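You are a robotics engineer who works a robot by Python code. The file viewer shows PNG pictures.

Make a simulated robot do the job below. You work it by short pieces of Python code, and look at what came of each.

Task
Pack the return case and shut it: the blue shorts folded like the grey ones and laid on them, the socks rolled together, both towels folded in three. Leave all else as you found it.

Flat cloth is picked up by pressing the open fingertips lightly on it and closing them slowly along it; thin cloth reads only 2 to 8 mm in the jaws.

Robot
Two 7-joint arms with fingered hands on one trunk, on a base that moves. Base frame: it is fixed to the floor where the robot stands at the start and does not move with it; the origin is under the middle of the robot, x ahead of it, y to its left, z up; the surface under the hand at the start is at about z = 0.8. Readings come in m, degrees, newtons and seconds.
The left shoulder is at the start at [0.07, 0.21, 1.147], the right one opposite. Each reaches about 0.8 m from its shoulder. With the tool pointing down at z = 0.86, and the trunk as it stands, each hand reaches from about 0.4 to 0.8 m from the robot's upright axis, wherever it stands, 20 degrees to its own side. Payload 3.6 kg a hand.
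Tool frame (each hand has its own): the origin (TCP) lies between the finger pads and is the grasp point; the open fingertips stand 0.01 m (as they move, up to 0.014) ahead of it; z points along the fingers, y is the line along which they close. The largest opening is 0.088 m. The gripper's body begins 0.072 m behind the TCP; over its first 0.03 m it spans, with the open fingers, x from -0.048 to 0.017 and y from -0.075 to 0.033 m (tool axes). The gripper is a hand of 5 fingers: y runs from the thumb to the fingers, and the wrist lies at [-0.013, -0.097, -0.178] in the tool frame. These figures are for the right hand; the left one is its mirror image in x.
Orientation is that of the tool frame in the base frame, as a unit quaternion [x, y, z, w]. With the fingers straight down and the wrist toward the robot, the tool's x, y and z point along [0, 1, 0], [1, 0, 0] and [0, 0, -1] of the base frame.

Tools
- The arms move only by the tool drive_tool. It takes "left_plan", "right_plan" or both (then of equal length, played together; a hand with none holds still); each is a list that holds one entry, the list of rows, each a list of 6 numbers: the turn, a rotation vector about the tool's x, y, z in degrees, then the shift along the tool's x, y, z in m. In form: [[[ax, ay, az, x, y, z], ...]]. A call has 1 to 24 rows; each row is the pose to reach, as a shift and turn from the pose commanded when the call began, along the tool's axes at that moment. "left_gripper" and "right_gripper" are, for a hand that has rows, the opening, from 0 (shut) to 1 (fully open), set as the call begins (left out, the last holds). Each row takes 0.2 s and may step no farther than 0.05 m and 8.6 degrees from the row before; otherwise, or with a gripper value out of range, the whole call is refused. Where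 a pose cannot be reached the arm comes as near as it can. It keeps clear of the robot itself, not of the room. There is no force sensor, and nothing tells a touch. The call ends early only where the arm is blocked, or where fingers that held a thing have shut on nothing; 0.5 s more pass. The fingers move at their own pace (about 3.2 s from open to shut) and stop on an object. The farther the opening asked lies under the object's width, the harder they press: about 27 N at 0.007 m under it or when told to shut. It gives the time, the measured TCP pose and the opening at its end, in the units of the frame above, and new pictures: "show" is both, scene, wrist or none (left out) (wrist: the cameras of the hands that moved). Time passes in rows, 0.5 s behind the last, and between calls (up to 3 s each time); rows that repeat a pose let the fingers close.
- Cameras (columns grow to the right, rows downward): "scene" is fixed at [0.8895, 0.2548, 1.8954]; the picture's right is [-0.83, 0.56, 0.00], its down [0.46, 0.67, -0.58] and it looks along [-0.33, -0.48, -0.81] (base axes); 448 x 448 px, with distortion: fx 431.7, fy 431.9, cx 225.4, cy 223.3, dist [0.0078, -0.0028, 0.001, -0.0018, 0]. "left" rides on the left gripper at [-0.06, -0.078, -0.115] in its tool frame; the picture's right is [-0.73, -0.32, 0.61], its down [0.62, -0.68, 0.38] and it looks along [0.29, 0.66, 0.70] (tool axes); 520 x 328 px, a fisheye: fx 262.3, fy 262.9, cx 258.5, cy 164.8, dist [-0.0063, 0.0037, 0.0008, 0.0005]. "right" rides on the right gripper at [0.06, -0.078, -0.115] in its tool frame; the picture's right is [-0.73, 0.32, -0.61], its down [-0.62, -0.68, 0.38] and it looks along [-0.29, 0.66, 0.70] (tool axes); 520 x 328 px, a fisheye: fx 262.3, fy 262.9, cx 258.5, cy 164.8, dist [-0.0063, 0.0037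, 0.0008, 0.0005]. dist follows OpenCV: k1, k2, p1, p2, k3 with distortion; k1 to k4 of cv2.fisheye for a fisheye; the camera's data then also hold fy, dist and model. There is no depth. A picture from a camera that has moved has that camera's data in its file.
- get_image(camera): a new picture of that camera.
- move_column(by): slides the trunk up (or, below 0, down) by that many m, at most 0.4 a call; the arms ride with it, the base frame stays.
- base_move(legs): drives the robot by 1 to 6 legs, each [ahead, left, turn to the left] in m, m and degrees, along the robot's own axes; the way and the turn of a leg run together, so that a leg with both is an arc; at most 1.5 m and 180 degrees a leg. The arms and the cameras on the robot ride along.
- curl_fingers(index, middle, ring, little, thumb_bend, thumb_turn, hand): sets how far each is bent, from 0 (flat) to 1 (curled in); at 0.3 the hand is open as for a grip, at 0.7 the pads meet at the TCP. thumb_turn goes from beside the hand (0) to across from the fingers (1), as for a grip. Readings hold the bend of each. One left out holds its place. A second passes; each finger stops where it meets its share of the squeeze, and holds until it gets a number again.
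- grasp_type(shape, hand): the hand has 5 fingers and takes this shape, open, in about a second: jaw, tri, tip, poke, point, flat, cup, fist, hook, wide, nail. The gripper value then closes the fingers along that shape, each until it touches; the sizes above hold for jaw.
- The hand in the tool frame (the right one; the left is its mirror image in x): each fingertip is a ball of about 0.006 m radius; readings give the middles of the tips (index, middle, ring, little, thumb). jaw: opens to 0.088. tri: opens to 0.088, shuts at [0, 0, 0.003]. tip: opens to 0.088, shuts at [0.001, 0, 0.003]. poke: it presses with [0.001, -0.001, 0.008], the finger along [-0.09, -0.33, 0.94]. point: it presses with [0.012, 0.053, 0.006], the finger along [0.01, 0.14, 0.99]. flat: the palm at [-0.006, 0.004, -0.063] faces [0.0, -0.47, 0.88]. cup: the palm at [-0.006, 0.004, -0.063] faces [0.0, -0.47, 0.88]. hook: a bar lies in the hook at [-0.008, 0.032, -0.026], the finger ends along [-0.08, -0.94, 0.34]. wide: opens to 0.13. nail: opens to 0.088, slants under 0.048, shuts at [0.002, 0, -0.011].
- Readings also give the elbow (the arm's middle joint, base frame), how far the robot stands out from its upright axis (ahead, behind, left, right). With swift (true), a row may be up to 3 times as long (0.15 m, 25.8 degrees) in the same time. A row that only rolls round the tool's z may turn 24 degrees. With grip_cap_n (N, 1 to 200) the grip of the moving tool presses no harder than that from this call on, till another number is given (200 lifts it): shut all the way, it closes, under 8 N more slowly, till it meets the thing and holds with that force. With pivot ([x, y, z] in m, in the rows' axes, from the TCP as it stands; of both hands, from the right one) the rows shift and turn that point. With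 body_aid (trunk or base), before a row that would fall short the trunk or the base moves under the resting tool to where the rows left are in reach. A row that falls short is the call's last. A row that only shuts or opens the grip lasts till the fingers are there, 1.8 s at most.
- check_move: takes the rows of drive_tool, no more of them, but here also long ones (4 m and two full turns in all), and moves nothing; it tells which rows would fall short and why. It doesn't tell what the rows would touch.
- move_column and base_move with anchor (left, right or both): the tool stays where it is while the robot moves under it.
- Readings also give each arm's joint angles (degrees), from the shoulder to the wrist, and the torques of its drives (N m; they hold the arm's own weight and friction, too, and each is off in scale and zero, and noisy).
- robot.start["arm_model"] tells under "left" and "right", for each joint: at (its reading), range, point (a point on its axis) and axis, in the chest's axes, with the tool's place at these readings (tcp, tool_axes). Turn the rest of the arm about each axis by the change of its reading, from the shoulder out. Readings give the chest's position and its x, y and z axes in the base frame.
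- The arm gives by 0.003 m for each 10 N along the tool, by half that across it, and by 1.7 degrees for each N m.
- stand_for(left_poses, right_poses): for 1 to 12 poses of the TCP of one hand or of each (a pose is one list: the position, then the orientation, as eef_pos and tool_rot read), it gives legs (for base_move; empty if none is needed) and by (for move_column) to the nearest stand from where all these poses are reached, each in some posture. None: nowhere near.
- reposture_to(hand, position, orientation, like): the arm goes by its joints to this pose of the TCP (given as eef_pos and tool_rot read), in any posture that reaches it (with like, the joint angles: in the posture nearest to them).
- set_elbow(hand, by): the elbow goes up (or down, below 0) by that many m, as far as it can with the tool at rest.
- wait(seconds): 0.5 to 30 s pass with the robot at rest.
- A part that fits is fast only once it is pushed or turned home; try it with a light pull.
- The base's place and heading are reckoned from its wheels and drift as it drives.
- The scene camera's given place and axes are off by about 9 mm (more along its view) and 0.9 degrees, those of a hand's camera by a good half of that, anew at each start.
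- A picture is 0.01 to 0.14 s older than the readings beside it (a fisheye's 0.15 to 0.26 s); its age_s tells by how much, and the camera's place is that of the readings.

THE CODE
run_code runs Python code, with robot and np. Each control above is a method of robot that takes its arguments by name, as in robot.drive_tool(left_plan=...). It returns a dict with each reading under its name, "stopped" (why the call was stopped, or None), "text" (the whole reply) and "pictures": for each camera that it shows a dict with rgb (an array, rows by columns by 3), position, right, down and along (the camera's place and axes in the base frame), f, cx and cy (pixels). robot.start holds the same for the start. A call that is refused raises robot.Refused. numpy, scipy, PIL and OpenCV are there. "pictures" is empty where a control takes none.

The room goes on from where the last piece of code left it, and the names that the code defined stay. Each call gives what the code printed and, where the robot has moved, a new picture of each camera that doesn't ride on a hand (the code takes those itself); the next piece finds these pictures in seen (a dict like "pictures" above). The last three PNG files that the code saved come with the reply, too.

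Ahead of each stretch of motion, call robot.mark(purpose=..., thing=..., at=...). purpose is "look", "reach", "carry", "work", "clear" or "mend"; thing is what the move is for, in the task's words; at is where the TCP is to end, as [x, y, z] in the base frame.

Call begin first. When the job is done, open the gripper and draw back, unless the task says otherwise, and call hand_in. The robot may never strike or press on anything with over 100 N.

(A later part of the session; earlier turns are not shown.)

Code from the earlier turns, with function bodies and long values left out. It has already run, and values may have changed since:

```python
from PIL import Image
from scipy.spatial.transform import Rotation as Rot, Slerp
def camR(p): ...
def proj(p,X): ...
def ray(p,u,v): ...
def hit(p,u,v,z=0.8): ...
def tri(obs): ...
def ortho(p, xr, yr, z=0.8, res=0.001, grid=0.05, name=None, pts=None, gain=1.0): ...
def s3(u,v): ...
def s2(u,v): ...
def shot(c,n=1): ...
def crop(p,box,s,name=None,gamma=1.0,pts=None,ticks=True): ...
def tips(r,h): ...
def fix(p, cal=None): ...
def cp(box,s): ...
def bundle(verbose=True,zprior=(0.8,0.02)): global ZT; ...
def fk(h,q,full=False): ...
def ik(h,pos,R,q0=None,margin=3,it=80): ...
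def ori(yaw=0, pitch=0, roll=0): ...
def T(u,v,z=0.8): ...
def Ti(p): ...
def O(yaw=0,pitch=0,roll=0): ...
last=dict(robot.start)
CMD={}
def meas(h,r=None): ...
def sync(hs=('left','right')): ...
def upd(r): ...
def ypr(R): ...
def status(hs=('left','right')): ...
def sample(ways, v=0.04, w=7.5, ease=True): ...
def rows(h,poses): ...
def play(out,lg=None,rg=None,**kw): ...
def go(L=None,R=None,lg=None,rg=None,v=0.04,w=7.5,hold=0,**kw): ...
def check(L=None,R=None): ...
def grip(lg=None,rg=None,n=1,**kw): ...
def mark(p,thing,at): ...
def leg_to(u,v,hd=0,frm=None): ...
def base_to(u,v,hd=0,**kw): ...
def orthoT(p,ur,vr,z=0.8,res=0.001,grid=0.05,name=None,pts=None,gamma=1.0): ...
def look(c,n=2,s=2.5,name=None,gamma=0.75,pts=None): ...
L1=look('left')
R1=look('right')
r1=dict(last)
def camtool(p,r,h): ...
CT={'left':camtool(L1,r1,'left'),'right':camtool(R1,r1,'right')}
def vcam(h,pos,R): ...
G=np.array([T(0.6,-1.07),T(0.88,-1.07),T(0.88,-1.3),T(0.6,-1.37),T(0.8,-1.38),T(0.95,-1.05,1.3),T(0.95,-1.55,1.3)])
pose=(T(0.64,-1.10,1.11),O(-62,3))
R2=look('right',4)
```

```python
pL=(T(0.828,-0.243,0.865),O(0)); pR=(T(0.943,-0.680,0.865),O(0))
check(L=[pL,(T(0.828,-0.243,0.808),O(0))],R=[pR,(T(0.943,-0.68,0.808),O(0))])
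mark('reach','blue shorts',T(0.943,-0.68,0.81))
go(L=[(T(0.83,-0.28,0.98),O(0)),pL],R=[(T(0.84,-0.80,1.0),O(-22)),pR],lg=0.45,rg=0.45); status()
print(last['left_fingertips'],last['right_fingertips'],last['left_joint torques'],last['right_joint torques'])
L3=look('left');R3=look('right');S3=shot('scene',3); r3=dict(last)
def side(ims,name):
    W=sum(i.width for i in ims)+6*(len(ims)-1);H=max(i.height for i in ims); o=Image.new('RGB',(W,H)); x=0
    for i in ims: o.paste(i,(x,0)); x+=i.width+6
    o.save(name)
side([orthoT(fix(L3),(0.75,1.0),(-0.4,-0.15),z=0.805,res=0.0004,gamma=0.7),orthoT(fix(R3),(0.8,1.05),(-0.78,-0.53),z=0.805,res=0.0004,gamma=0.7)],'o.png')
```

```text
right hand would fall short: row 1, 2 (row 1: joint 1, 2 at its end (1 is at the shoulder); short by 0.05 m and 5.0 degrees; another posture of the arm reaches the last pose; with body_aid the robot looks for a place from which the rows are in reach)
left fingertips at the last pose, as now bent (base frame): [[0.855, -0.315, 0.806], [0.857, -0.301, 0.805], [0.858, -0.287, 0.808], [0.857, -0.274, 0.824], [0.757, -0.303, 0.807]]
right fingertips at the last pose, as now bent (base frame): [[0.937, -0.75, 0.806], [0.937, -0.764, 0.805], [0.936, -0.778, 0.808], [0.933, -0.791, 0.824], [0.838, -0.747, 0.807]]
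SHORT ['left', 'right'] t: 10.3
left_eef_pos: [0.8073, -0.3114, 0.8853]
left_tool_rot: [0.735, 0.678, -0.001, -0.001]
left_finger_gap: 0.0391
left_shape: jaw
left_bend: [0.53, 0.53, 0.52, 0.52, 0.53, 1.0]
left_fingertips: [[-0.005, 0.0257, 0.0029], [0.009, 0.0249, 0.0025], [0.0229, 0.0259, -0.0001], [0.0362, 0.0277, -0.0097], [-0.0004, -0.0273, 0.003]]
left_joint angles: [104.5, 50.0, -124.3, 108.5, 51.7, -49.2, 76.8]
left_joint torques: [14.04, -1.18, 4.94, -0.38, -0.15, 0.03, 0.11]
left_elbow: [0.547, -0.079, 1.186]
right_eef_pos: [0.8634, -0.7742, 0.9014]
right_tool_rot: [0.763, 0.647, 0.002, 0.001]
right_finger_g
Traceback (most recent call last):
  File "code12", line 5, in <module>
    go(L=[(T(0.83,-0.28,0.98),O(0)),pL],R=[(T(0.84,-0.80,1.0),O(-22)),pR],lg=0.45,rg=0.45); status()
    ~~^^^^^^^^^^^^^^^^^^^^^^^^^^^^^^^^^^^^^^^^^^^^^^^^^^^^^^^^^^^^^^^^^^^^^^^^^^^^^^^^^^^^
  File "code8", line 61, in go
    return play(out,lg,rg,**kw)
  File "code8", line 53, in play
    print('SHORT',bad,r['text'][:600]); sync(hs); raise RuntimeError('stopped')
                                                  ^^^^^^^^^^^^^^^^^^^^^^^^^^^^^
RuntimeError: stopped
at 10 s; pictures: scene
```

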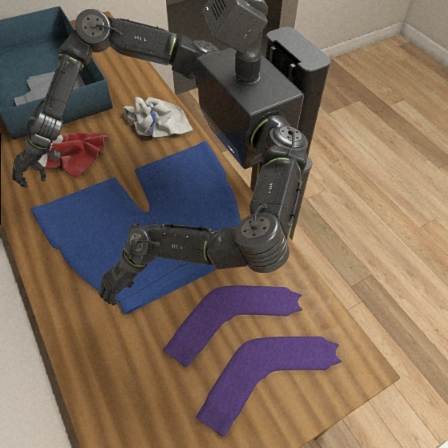

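```python
print(last['text']); status()
def chest(r=None):
    r=r or last; return np.array(r['chest position']),np.array(r['chest axes']).T
def ikw(h,pos,R,q0=None,**kw):
    c,A=chest(); q,e,el=ik(h,A.T@(pos-c),A.T@R,q0 if q0 is not None else last[h+'_joint angles'],**kw); return q.round(1),round(e,4),Ti(c+A@el).round(3)
for q0 in (last['right_joint angles'],[40,70,-50,90,70,-20,40],[100,40,-110,60,70,-40,60],[80,20,-60,60,70,-40,60]):
    print(ikw('right',T(0.943,-0.68,0.81),O(0),q0))
```

```text
t: 10.3
left_eef_pos: [0.8073, -0.3114, 0.8853]
left_tool_rot: [0.735, 0.678, -0.001, -0.001]
left_finger_gap: 0.0391
left_shape: jaw
left_bend: [0.53, 0.53, 0.52, 0.52, 0.53, 1.0]
left_fingertips: [[-0.005, 0.0257, 0.0029], [0.009, 0.0249, 0.0025], [0.0229, 0.0259, -0.0001], [0.0362, 0.0277, -0.0097], [-0.0004, -0.0273, 0.003]]
left_joint angles: [104.5, 50.0, -124.3, 108.5, 51.7, -49.2, 76.8]
left_joint torques: [14.04, -1.18, 4.94, -0.38, -0.15, 0.03, 0.11]
left_elbow: [0.547, -0.079, 1.186]
right_eef_pos: [0.8634, -0.7742, 0.9014]
right_tool_rot: [0.763, 0.647, 0.002, 0.001]
right_finger_gap: 0.0394
right_shape: jaw
right_bend: [0.53, 0.53, 0.52, 0.52, 0.53, 1.0]
right_fingertips: [[0.0053, 0.025, 0.0024], [-0.0091, 0.0243, 0.0035], [-0.0229, 0.0257, 0.0003], [-0.0364, 0.0284, -0.01], [-0.0006, -0.0274, 0.0024]]
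right_joint angles: [-66.3, 146.1, 38.0, 86.1, 72.4, -34.0, 73.2]
right_joint torques: [12.1, 1.3, 4.16, -1.16, -0.37, 0.12, 0.11]
right_elbow: [0.535, -0.877, 1.233]
right hand out of reach, approached as far as the arm can: row 14 (row 14: joint 1, 2 at its end (1 is at the shoulder); short by 0.017 m and 2.0 degrees)
left joints allow a turn about the tool's z of: [30.0, -100.0]
right joints allow a turn about the tool's z of: [0.0, -10.0]
trunk travel left (down, up): [-0.683, 0.257]
robot x, y, heading: [0.2366, -0.4887, -3.7]
stands out: [0.7, 0.27, 0.51, 0.44]
chest position: [0.2411, -0.4908, 1.1473]
chest axes: [[0.998, -0.063, -0.0033], [0.063, 0.998, -0.0001], [0.0033, -0.0001, 1.0]]
left uvz [ 0.8288 -0.2485  0.8853] ypr [-0.2 -0.2 -0. ] err mm [0. 0. 0.] gap 0.0391 q [104.5, 50.0, -124.3, 108.5, 51.7, -49.2, 76.8] elb [0.547, -0.079, 1.186]
right uvz [ 0.9203 -0.7057  0.9014] ypr [-5.   0.2  0.1] err mm [0. 0. 0.] gap 0.0394 q [-66.3, 146.1, 38.0, 86.1, 72.4, -34.0, 73.2] elb [0.535, -0.877, 1.233]
base [ 0.273 -0.469] 0.7 chest z 1.1473 t 10.3
(array([-63. , 144. ,  27. ,  95. ,  52. , -22.1,  91.8]), np.float64(0.0948), array([ 0.591, -0.845,  1.241]))
(array([ 57.2,  33.3, -62.4,  70.2,  40. , -57.2,  38.5]), np.float64(0.0001), array([ 0.585, -0.823,  1.012]))
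(array([  87.4,   33.2, -117.8,   70.2,   61.7,  -36.3,   61.4]), np.float64(0.0), array([ 0.62 , -0.822,  1.122]))
(array([ 67.4,  36. , -81.3,  70.2,  47.9, -50.8,  46.7]), np.float64(0.0), array([ 0.597, -0.833,  1.05 ]))
at 10 s; pictures: none, as the robot has not moved
```

```python
def simj(h,qa,qb,n=10):
    c,A=chest()
    for s in np.linspace(0,1,n+1):
        q=np.array(qa)*(1-s)+np.array(qb)*s; p,R,pts,ax=fk(h,q,True); print(round(s,1),Ti(c+A@p).round(2),ypr(A@R),'elb',Ti(c+A@pts[3]).round(2))
qb,e,el=ikw('right',T(0.935,-0.68,0.90),O(0),[90,35,-110,70,60,-45,60]); print(qb,e,el)
simj('right',last['right_joint angles'],qb)
```

```text
[  94.    39.7 -109.4   80.3   64.9  -48.3   55.7] 0.0001 [ 0.604 -0.851  1.156]
0.0 [ 0.92 -0.7   0.9 ] [-4.9  0.2  0.2] elb [ 0.6  -0.83  1.23]
0.1 [ 0.91 -0.88  0.98] [-19.9   8.   -5.1] elb [ 0.54 -0.88  1.27]
0.2 [ 0.86 -1.02  1.02] [-34.3  11.7  -4.4] elb [ 0.48 -0.93  1.28]
0.3 [ 0.79 -1.1   1.  ] [-45.4  10.3  -0.3] elb [ 0.42 -0.96  1.26]
0.4 [ 0.74 -1.13  0.94] [-52.1   4.5   4.7] elb [ 0.38 -0.98  1.21]
0.5 [ 0.73 -1.1   0.87] [-53.7  -3.2   9.4] elb [ 0.38 -0.99  1.15]
0.6 [ 0.76 -1.02  0.81] [-49.8  -9.9  13.6] elb [ 0.4  -0.98  1.1 ]
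0.7 [ 0.81 -0.92  0.79] [-40.7 -13.2  16.6] elb [ 0.45 -0.96  1.07]
0.8 [ 0.86 -0.82  0.8 ] [-27.3 -11.7  16.7] elb [ 0.51 -0.93  1.07]
0.9 [ 0.9  -0.74  0.84] [-12.4  -6.5  11.5] elb [ 0.56 -0.89  1.1 ]
1.0 [ 0.93 -0.68  0.9 ] [0.1 0.  0. ] elb [ 0.6  -0.85  1.16]
at 10 s; pictures: none, as the robot has not moved
```

```python
def repost(h,pos,R,like=None):
    a=dict(hand=h,position=[float(x) for x in pos],orientation=[float(x) for x in Rot.from_matrix(R).as_quat()])
    if like is not None: a['like']=[float(x) for x in like]
    r=robot.reposture_to(**a); upd(r); sync([h])
    if np.linalg.norm(CMD[h][0]-pos)<0.004: CMD[h]=(np.array(pos),R)
    return r
mark('mend','blue shorts',T(0.90,-0.68,0.95))
go(R=[(T(0.82,-0.73,0.98),O(-5))]); status(['right'])
qb,e,el=ikw('right',T(0.90,-0.68,0.95),O(0),[90,35,-110,70,60,-45,60]); print(qb,e,el)
try:
    r=repost('right',T(0.90,-0.68,0.95),O(0),qb); print(r['text'][-700:])
except robot.Refused as ex: print('refused',ex)
status()
```

```text
right uvz [ 0.8195 -0.7298  0.9799] ypr [-5.1 -0.   0. ] err mm [-0.5  0.2 -0.1] gap 0.0394 q [-43.8, 130.2, 32.5, 113.8, 69.4, -45.3, 75.3] elb [0.443, -0.939, 1.282]
base [ 0.273 -0.469] 0.7 chest z 1.1473 t 11.7
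[ 100.6   45.8 -108.7   92.5   65.5  -55.3   58.4] 0.0001 [ 0.582 -0.877  1.181]
ol_rot: [0.733, 0.681, -0.001, -0.001]
right_finger_gap: 0.0394
right_shape: jaw
right_bend: [0.52, 0.53, 0.52, 0.52, 0.53, 1.0]
right_fingertips: [[0.0053, 0.025, 0.0024], [-0.0091, 0.0243, 0.0035], [-0.0229, 0.0257, 0.0003], [-0.0364, 0.0284, -0.01], [-0.0006, -0.0274, 0.0024]]
right_joint angles: [97.9, 46.9, -104.2, 93.3, 64.2, -57.8, 57.3]
right_joint torques: [11.32, -0.41, 5.99, -0.2, -0.4, 0.23, 0.03]
right_elbow: [0.51, -0.923, 1.172]
trunk travel left (down, up): [-0.683, 0.257]
robot x, y, heading: [0.2366, -0.4887, -3.7]
stands out: [0.68, 0.27, 0.51, 0.49]
chest position: [0.241, -0.4909, 1.1468]
chest axes: [[0.998, -0.063, -0.0031], [0.063, 0.998, 0.0], [0.0031, -0.0002, 1.0]]
left uvz [ 0.8281 -0.2486  0.8852] ypr [-0.2 -0.2 -0. ] err mm [-0.7 -0.1 -0.1] gap 0.0391 q [104.8, 50.1, -124.5, 108.6, 51.8, -49.2, 76.9] elb [0.546, -0.079, 1.186]
right uvz [ 0.8993 -0.6806  0.9502] ypr [ 0.2 -0.2 -0. ] err mm [-0.7 -0.6  0.2] gap 0.0394 q [97.9, 46.9, -104.2, 93.3, 64.2, -57.8, 57.3] elb [0.51, -0.923, 1.172]
base [ 0.273 -0.469] 0.7 chest z 1.1468 t 15.6
at 16 s; pictures: scene
```

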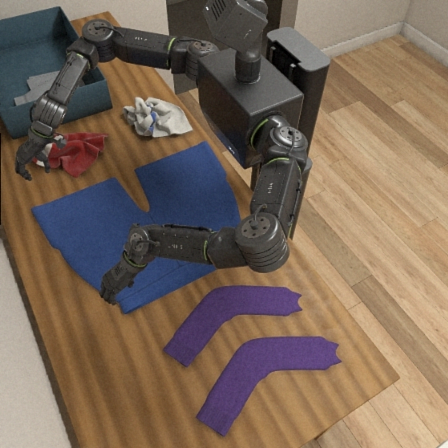

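```python
L3=look('left');R3=look('right');S3=shot('scene',3); r3=dict(last)
def side(ims,name):
    W=sum(i.width for i in ims)+6*(len(ims)-1);H=max(i.height for i in ims); o=Image.new('RGB',(W,H)); x=0
    for i in ims: o.paste(i,(x,0)); x+=i.width+6
    o.save(name)
side([orthoT(fix(L3),(0.75,1.0),(-0.4,-0.15),z=0.805,res=0.0004,gamma=0.7),orthoT(fix(R3),(0.8,1.05),(-0.78,-0.53),z=0.805,res=0.0004,gamma=0.7)],'o.png')
print(check(L=[(T(0.828,-0.243,0.808),O(0))],R=[(T(0.943,-0.68,0.808),O(0))]))
```

```text
every row is in reach
left fingertips at the last pose, as now bent (base frame): [[0.831, -0.312, 0.805], [0.832, -0.299, 0.805], [0.834, -0.285, 0.808], [0.837, -0.272, 0.818], [0.78, -0.304, 0.804]]
right fingertips at the last pose, as now bent (base frame): [[0.913, -0.747, 0.805], [0.912, -0.761, 0.805], [0.912, -0.775, 0.808], [0.913, -0.788, 0.818], [0.861, -0.748, 0.805]]
None
at 16 s; pictures: scene, left.png, right.png, o.png
```

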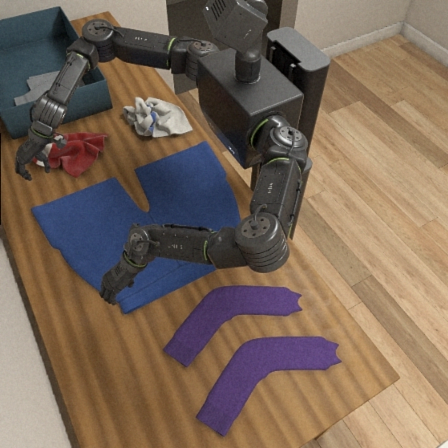

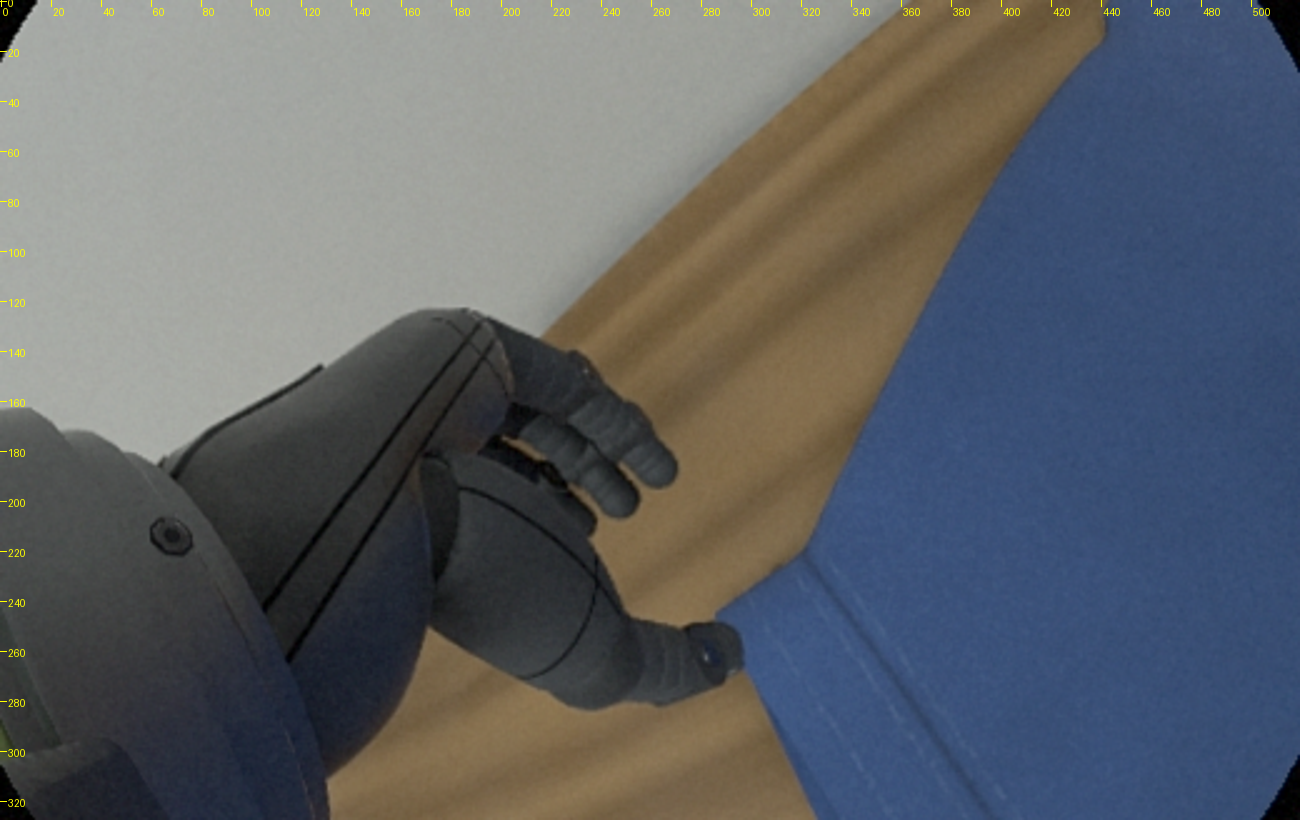

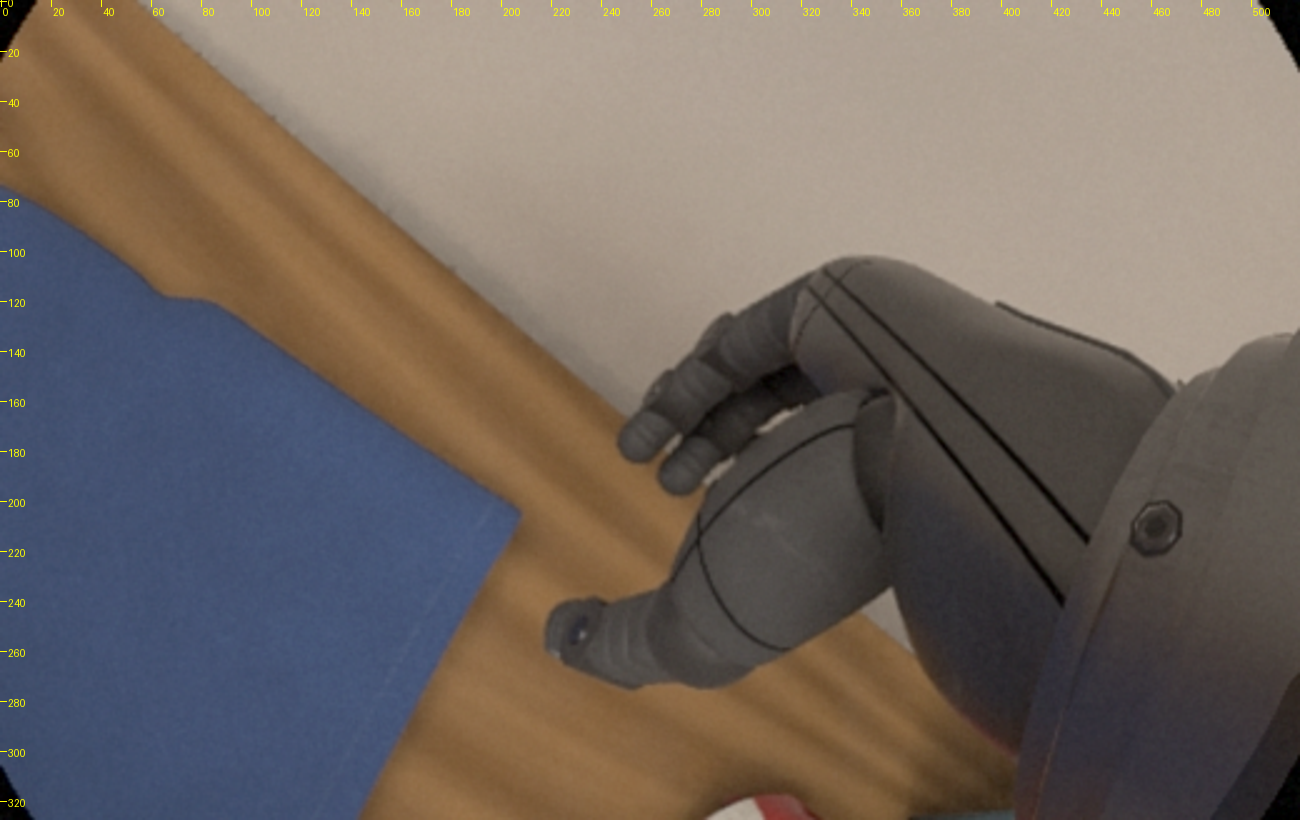

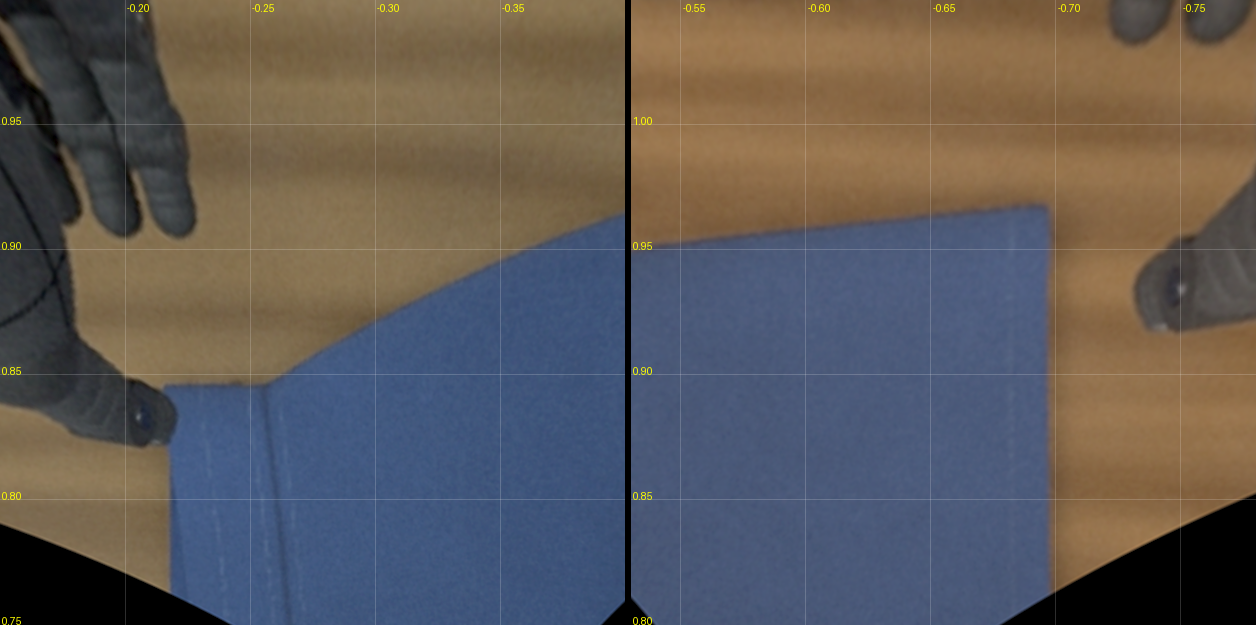

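```python
def q25(a,b): return (a/2.5-.5,b/2.5-.5)
X,res=tri([(fix(R1),*q25(441,132)),(fix(R3),*q25(523,513)),(fix(L1),*q25(1172,220))]); print(Ti(X),res)
def wrench(h,tau):
    c,A=chest(); p,R,pts,ax=fk(h,last[h+'_joint angles'],True); J=np.cross(ax,p-pts).T
    return (A@np.linalg.lstsq(J.T[:4],np.array(tau)[:4],rcond=None)[0]).round(1)
mark('reach','blue shorts',T(0.948,-0.672,0.81))
go(L=[(T(0.828,-0.243,0.835),O(0)),(T(0.828,-0.243,0.811),O(0))],R=[(T(0.945,-0.673,0.845),O(0)),(T(0.948,-0.672,0.811),O(0))],v=[0.035,0.012]); status()
print(last['left_fingertips'],last['right_fingertips'],last['left_joint torques'],last['right_joint torques'])
L4=look('left');R4=look('right'); r4=dict(last)
```

```text
[ 0.96493435 -0.69461839  0.8096    ] [0.0017 0.001  0.0008]
left uvz [ 0.8274 -0.243   0.8123] ypr [0.3 0.2 0.1] err mm [-0.6 -0.   1.3] gap 0.0391 q [93.6, 47.8, -124.7, 103.2, 39.4, -44.9, 84.8] elb [0.558, -0.088, 1.146]
right uvz [ 0.9477 -0.6724  0.8117] ypr [ 0.1 -0.2  0.1] err mm [-0.3 -0.4  0.7] gap 0.0394 q [81.5, 33.9, -106.3, 69.2, 58.0, -41.6, 56.6] elb [0.55, -0.869, 1.101]
base [ 0.273 -0.469] 0.7 chest z 1.1486 t 17.5
[[-0.005, 0.0257, 0.0029], [0.009, 0.0249, 0.0025], [0.0229, 0.0259, -0.0001], [0.0362, 0.0277, -0.0097], [0.0014, -0.0259, 0.0029]] [[0.0053, 0.025, 0.0024], [-0.0091, 0.0243, 0.0035], [-0.0229, 0.0257, 0.0003], [-0.0364, 0.0284, -0.01], [-0.0006, -0.0274, 0.0024]] [12.08, -1.02, 3.58, -0.21, 0.06, -0.05, 0.09] [12.51, 0.27, 4.82, 0.03, -0.12, 0.22, 0.01]
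at 18 s; pictures: scene, left.png, right.png
```

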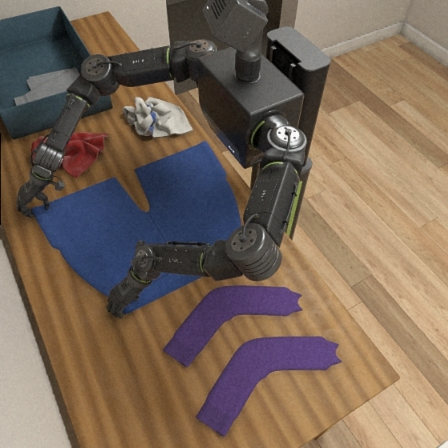

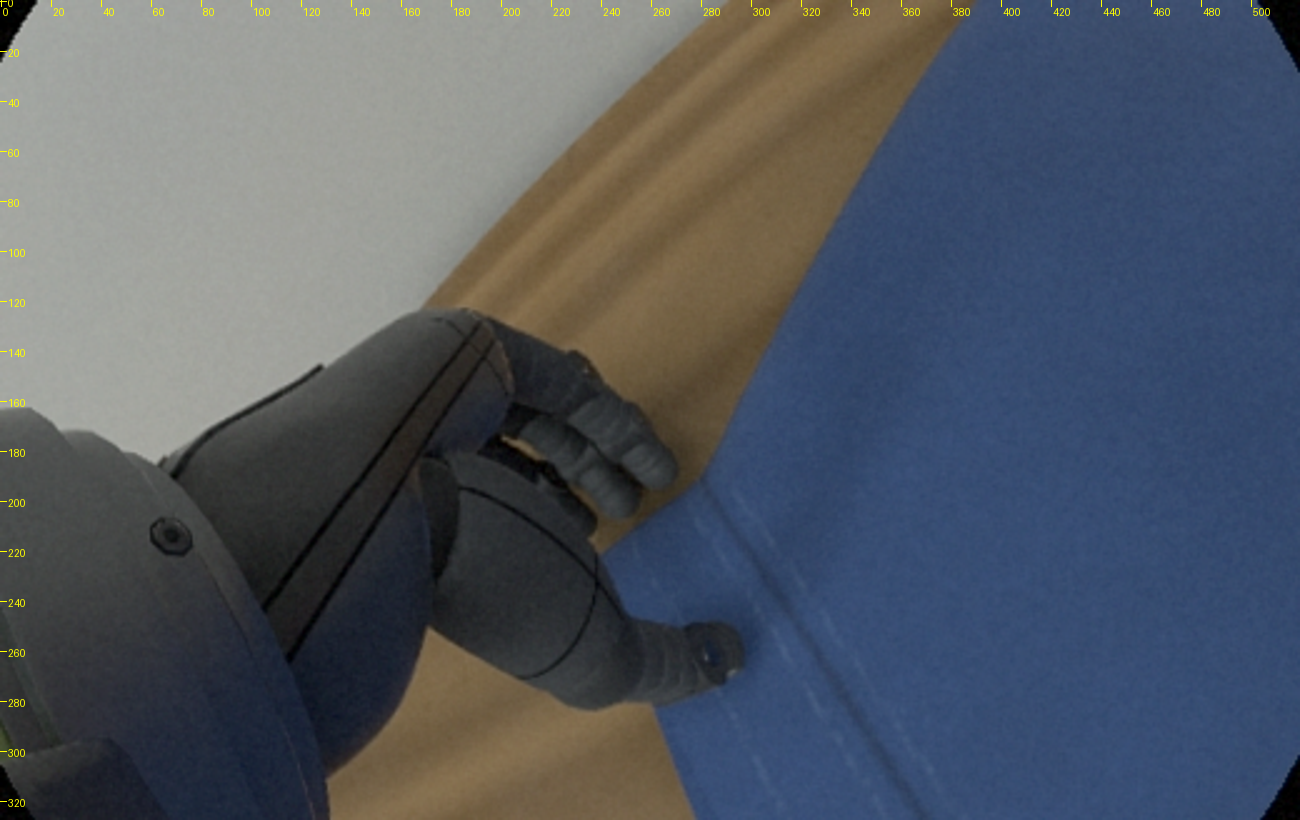

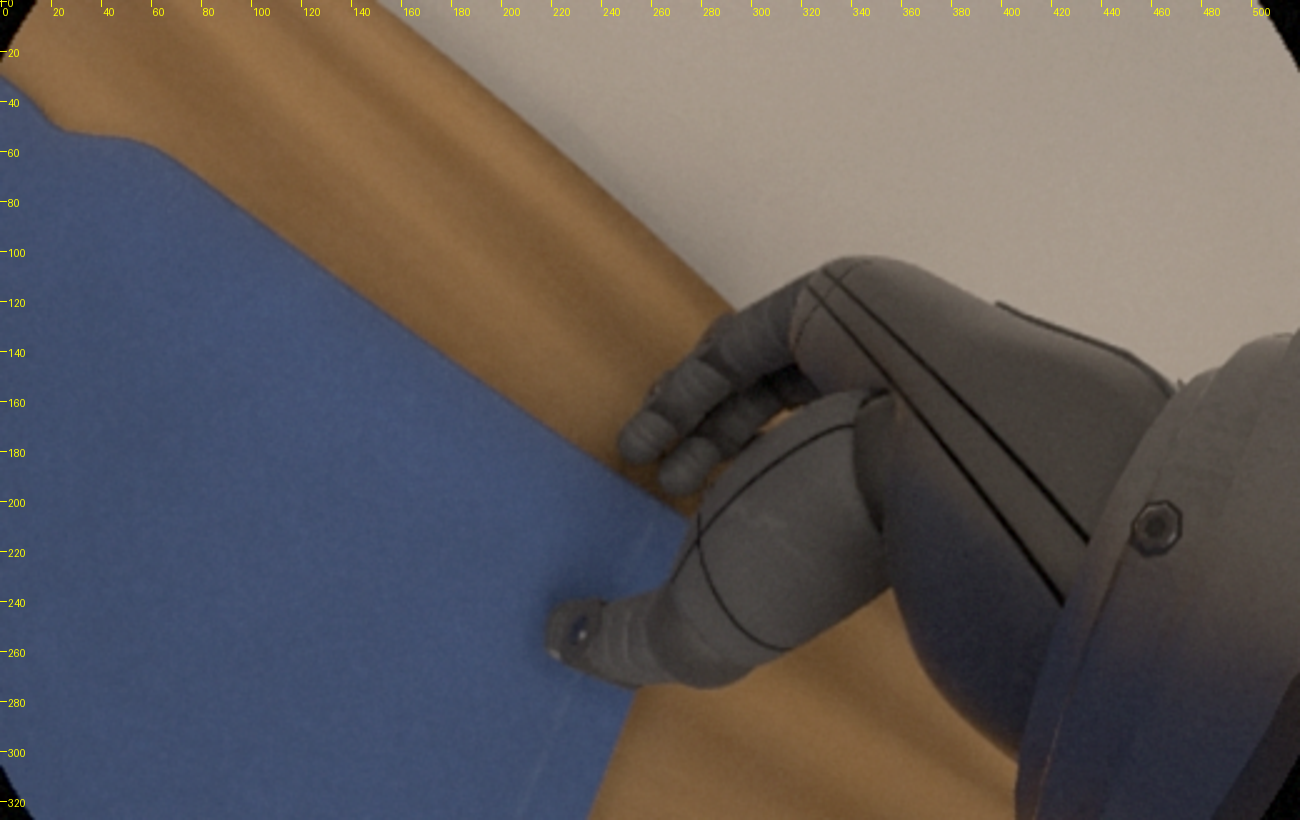

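```python
mark('work','blue shorts',T(0.948,-0.672,0.809))
out={'left':[(T(0.828,-0.243,0.809),O(0))]*7,'right':[(T(0.948,-0.672,0.8085),O(0))]*7}
play(out,0,0); status()
print(last['left_fingertips'],last['right_fingertips'],last['left_joint torques'],last['right_joint torques'])
def near(name='o.png',hs=('left','right'),s=4):
    ims=[];ps={}
    for h in hs:
        p=shot(h,2); ps[h]=p; ims.append(crop(p,(190,110,380,320) if h=='left' else (140,110,330,320),s,gamma=0.65))
    side(ims,name); return ps
N=near()
```

```text
left uvz [ 0.8271 -0.2436  0.8118] ypr [0.2 0.1 0.1] err mm [-0.9 -0.6  2.8] gap 0.0034 q [93.5, 47.6, -124.7, 102.7, 39.9, -44.7, 84.4] elb [0.559, -0.09, 1.146]
right uvz [ 0.9475 -0.6714  0.8111] ypr [ 0.1 -0.1  0.2] err mm [-0.5  0.6  2.6] gap 0.0056 q [81.3, 33.6, -106.2, 68.7, 58.2, -41.4, 56.4] elb [0.551, -0.868, 1.1]
base [ 0.273 -0.469] 0.7 chest z 1.1485 t 19.5
[[-0.0051, -0.0016, 0.0017], [0.0085, -0.0012, 0.002], [0.0226, -0.0005, 0.0009], [0.0362, 0.0009, -0.0102], [0.0002, -0.0191, 0.0015]] [[0.0046, 0.0026, 0.0038], [-0.009, 0.0033, 0.0043], [-0.0229, -0.0007, 0.0008], [-0.0363, 0.0013, -0.0095], [0.0003, -0.0209, 0.0027]] [10.53, 0.31, 2.12, -0.92, -0.19, -0.42, 0.1] [10.47, 1.15, 3.21, -0.18, -0.19, -0.12, -0.05]
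at 20 s; pictures: scene, o.png
```

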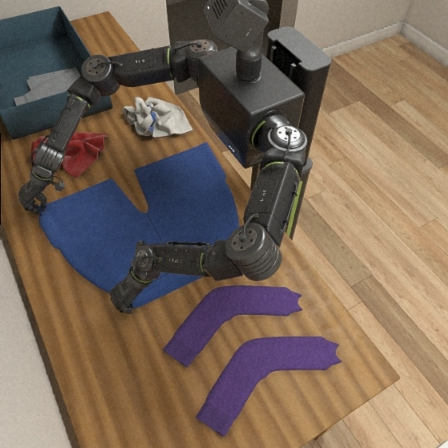

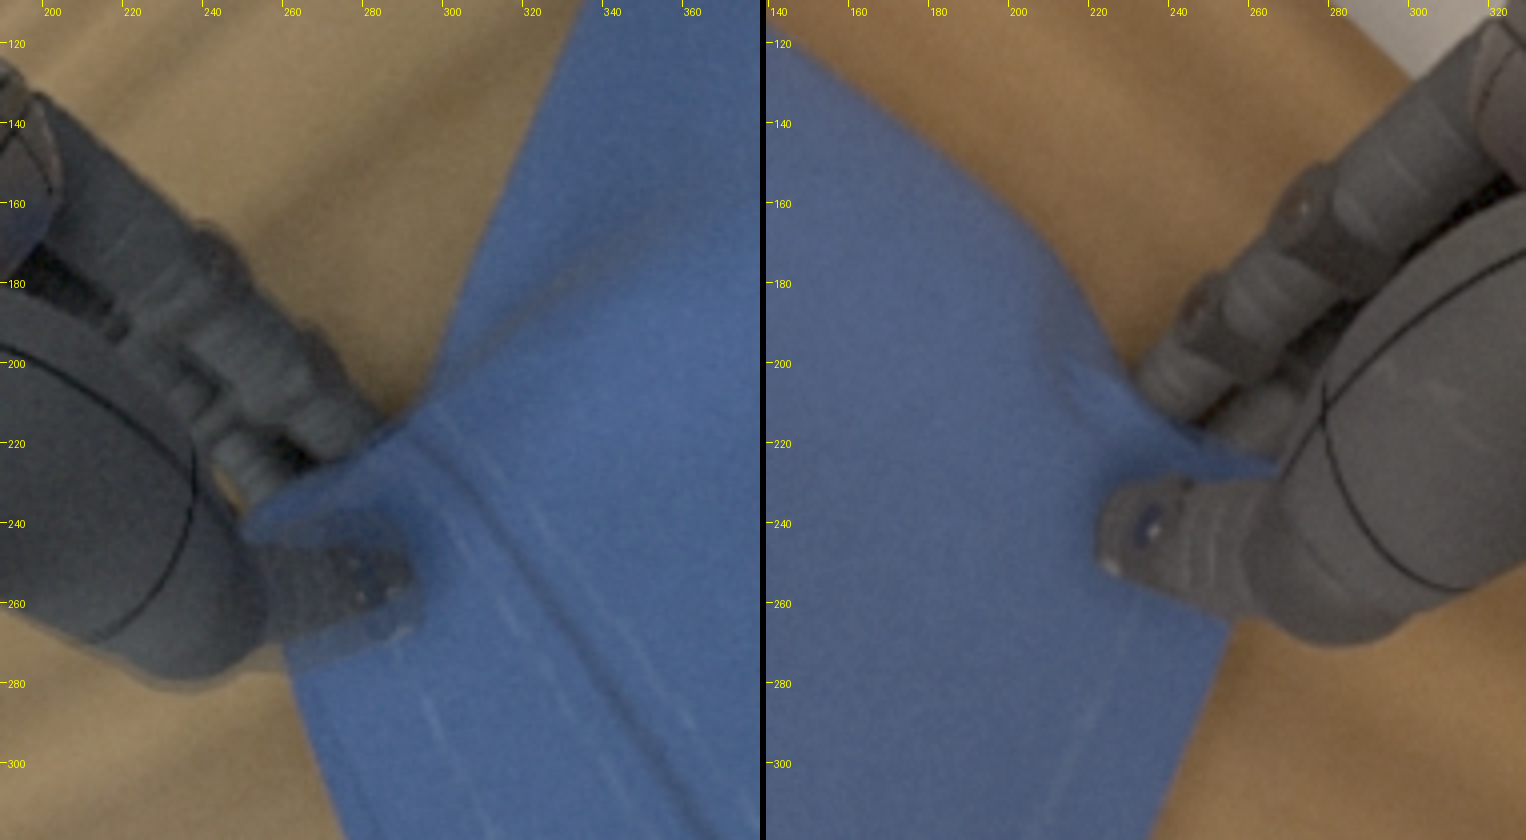

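```python
c,A=chest()
for h,p in (('right',T(0.35+0.31,-0.672,0.83)),('left',T(0.468+0.31,-0.243,0.83))):
    for pit in (0,20,30): print(h,pit,ikw(h,p,O(0,pit)))
mark('work','blue shorts',T(0.86,-0.672,0.97))
go(L=[(T(0.822,-0.243,0.845),O(0)),(T(0.797,-0.243,0.895),O(0,3))],R=[(T(0.935,-0.672,0.865),O(0)),(T(0.85,-0.672,0.975),O(0,3))],v=[0.018,0.03]); status()
print(last['left_fingertips'],last['right_fingertips'])
N=near(); S=look('scene',2,3)
```

```text
right 0 (array([  78. ,   67.1, -113. ,  140.2,   20.8,  -70.1,   92.4]), np.float64(0.0001), array([ 0.489, -0.95 ,  1.108]))
right 20 (array([  59.9,   67.8, -110.6,  141. ,  -16.7,  -75.4,  103. ]), np.float64(0.0091), array([ 0.468, -0.951,  1.07 ]))
right 30 (array([  43.7,   68.4, -101.2,  140.8,  -34.4,  -78. ,  103.8]), np.float64(0.0002), array([ 0.442, -0.953,  1.045]))
left 0 (array([  96.2,   54.1, -125.4,  115.3,   36.2,  -50.7,   87.1]), np.float64(0.0001), array([ 0.537, -0.021,  1.153]))
left 20 (array([  83.8,   59.1, -121.7,  122. ,   -1.3,  -58.7,  105.8]), np.float64(0.0), array([ 0.513, -0.006,  1.114]))
left 30 (array([  76.9,   59.5, -120.5,  122.1,  -18.5,  -64. ,  113.3]), np.float64(0.0001), array([ 0.506, -0.005,  1.094]))
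left uvz [ 0.7963 -0.2435  0.8949] ypr [ 0.4  2.9 -0.1] err mm [-0.7 -0.5 -0.1] gap 0.0 q [101.7, 57.6, -119.3, 118.6, 43.8, -55.5, 79.9] elb [0.52, -0.052, 1.17]
right uvz [ 0.8501 -0.6725  0.9749] ypr [-0.1  3.  -0.1] err mm [ 0.1 -0.5 -0.1] gap 0.0 q [101.2, 53.5, -103.6, 109.4, 58.2, -63.5, 66.6] elb [0.482, -0.947, 1.18]
base [ 0.273 -0.469] 0.7 chest z 1.1462 t 22.2
[[-0.0048, 0.0, 0.0034], [0.0093, -0.0025, 0.0033], [0.0226, -0.0021, 0.0013], [0.0352, 0.0004, -0.0095], [-0.0015, -0.0124, 0.0019]] [[0.0046, 0.0014, 0.0035], [-0.0084, -0.0006, 0.0038], [-0.023, -0.0021, -0.0002], [-0.0347, 0.001, -0.0105], [0.0013, -0.0109, 0.0027]]
at 23 s; pictures: scene, o.png, scene.png
```

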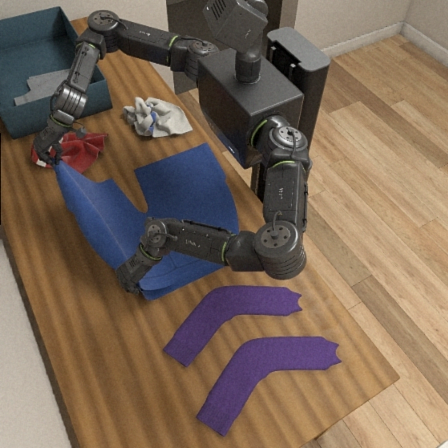

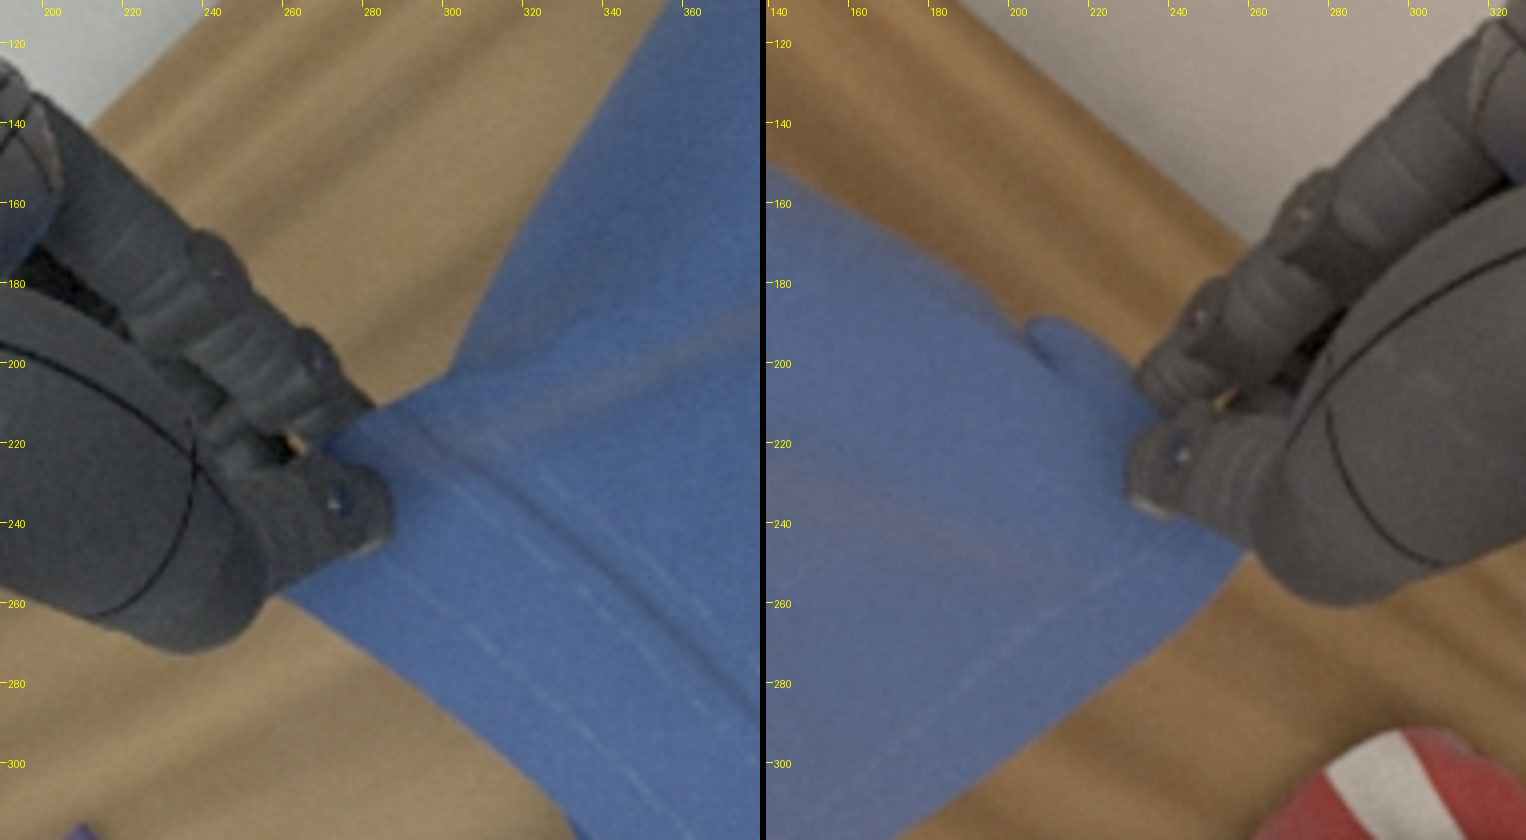

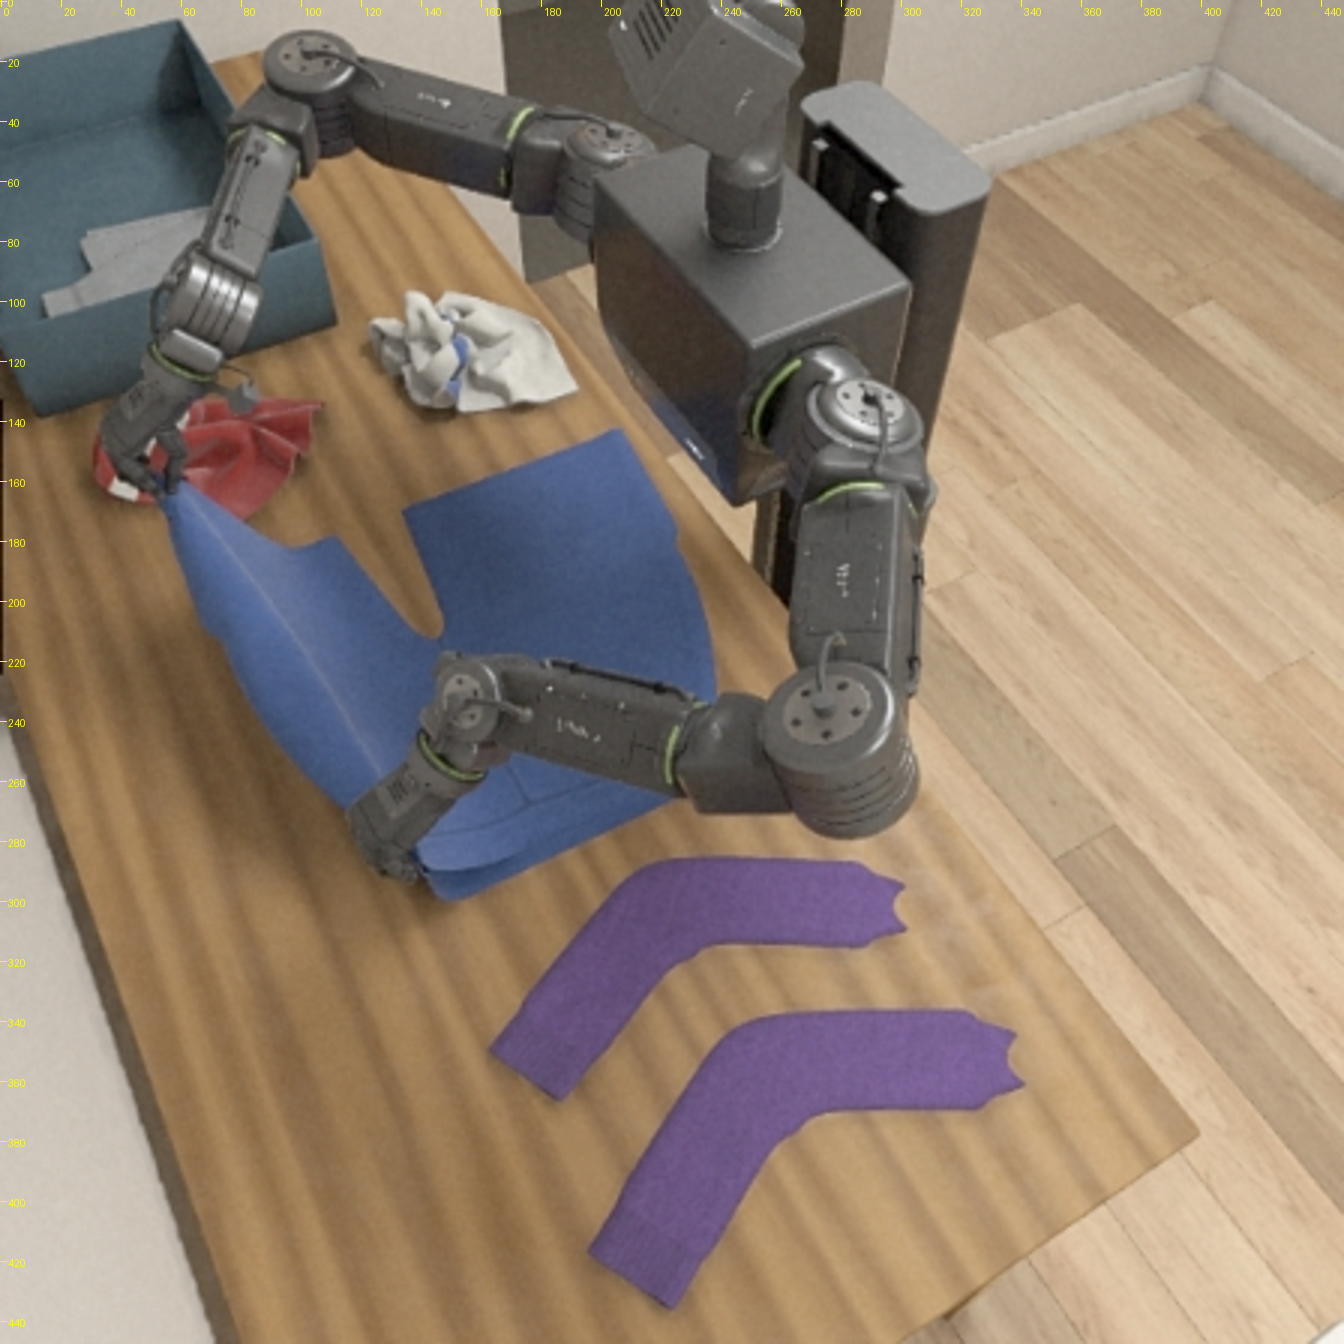

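```python
mark('work','blue shorts',T(0.57,-0.672,0.975))
r=robot.base_move(legs=[[-0.27,0.003,0]]); upd(r); sync(); status()
r=robot.base_move(legs=[[-0.11,0.0,0]],anchor='both'); upd(r); sync(); status()
N=near(); S=look('scene',2,3)
```

```text
left uvz [ 0.5233 -0.2447  0.8958] ypr [0.4 3.  0. ] err mm [0. 0. 0.] gap 0.0 q [101.8, 57.7, -119.3, 118.7, 43.8, -55.5, 80.0] elb [0.249, -0.032, 1.17]
right uvz [ 0.5773 -0.6738  0.976 ] ypr [-0.1  3.   0. ] err mm [0. 0. 0.] gap 0.0 q [101.3, 53.6, -103.6, 109.5, 58.2, -63.5, 66.6] elb [0.211, -0.928, 1.18]
base [ 0.002 -0.47 ] 0.7 chest z 1.1463 t 24.9
left uvz [ 0.5255 -0.2456  0.8944] ypr [0.3 2.8 0. ] err mm [0. 0. 0.] gap 0.0 q [99.3, 43.5, -117.6, 90.5, 57.9, -44.7, 66.1] elb [0.191, -0.082, 1.171]
right uvz [ 0.5794 -0.6746  0.9747] ypr [-0.1  2.9 -0. ] err mm [0. 0. 0.] gap 0.0 q [97.8, 38.1, -102.1, 77.4, 67.8, -55.1, 50.1] elb [0.16, -0.862, 1.175]
base [-0.106 -0.476] 0.8 chest z 1.1456 t 27.9
at 28 s; pictures: scene, o.png, scene.png
```

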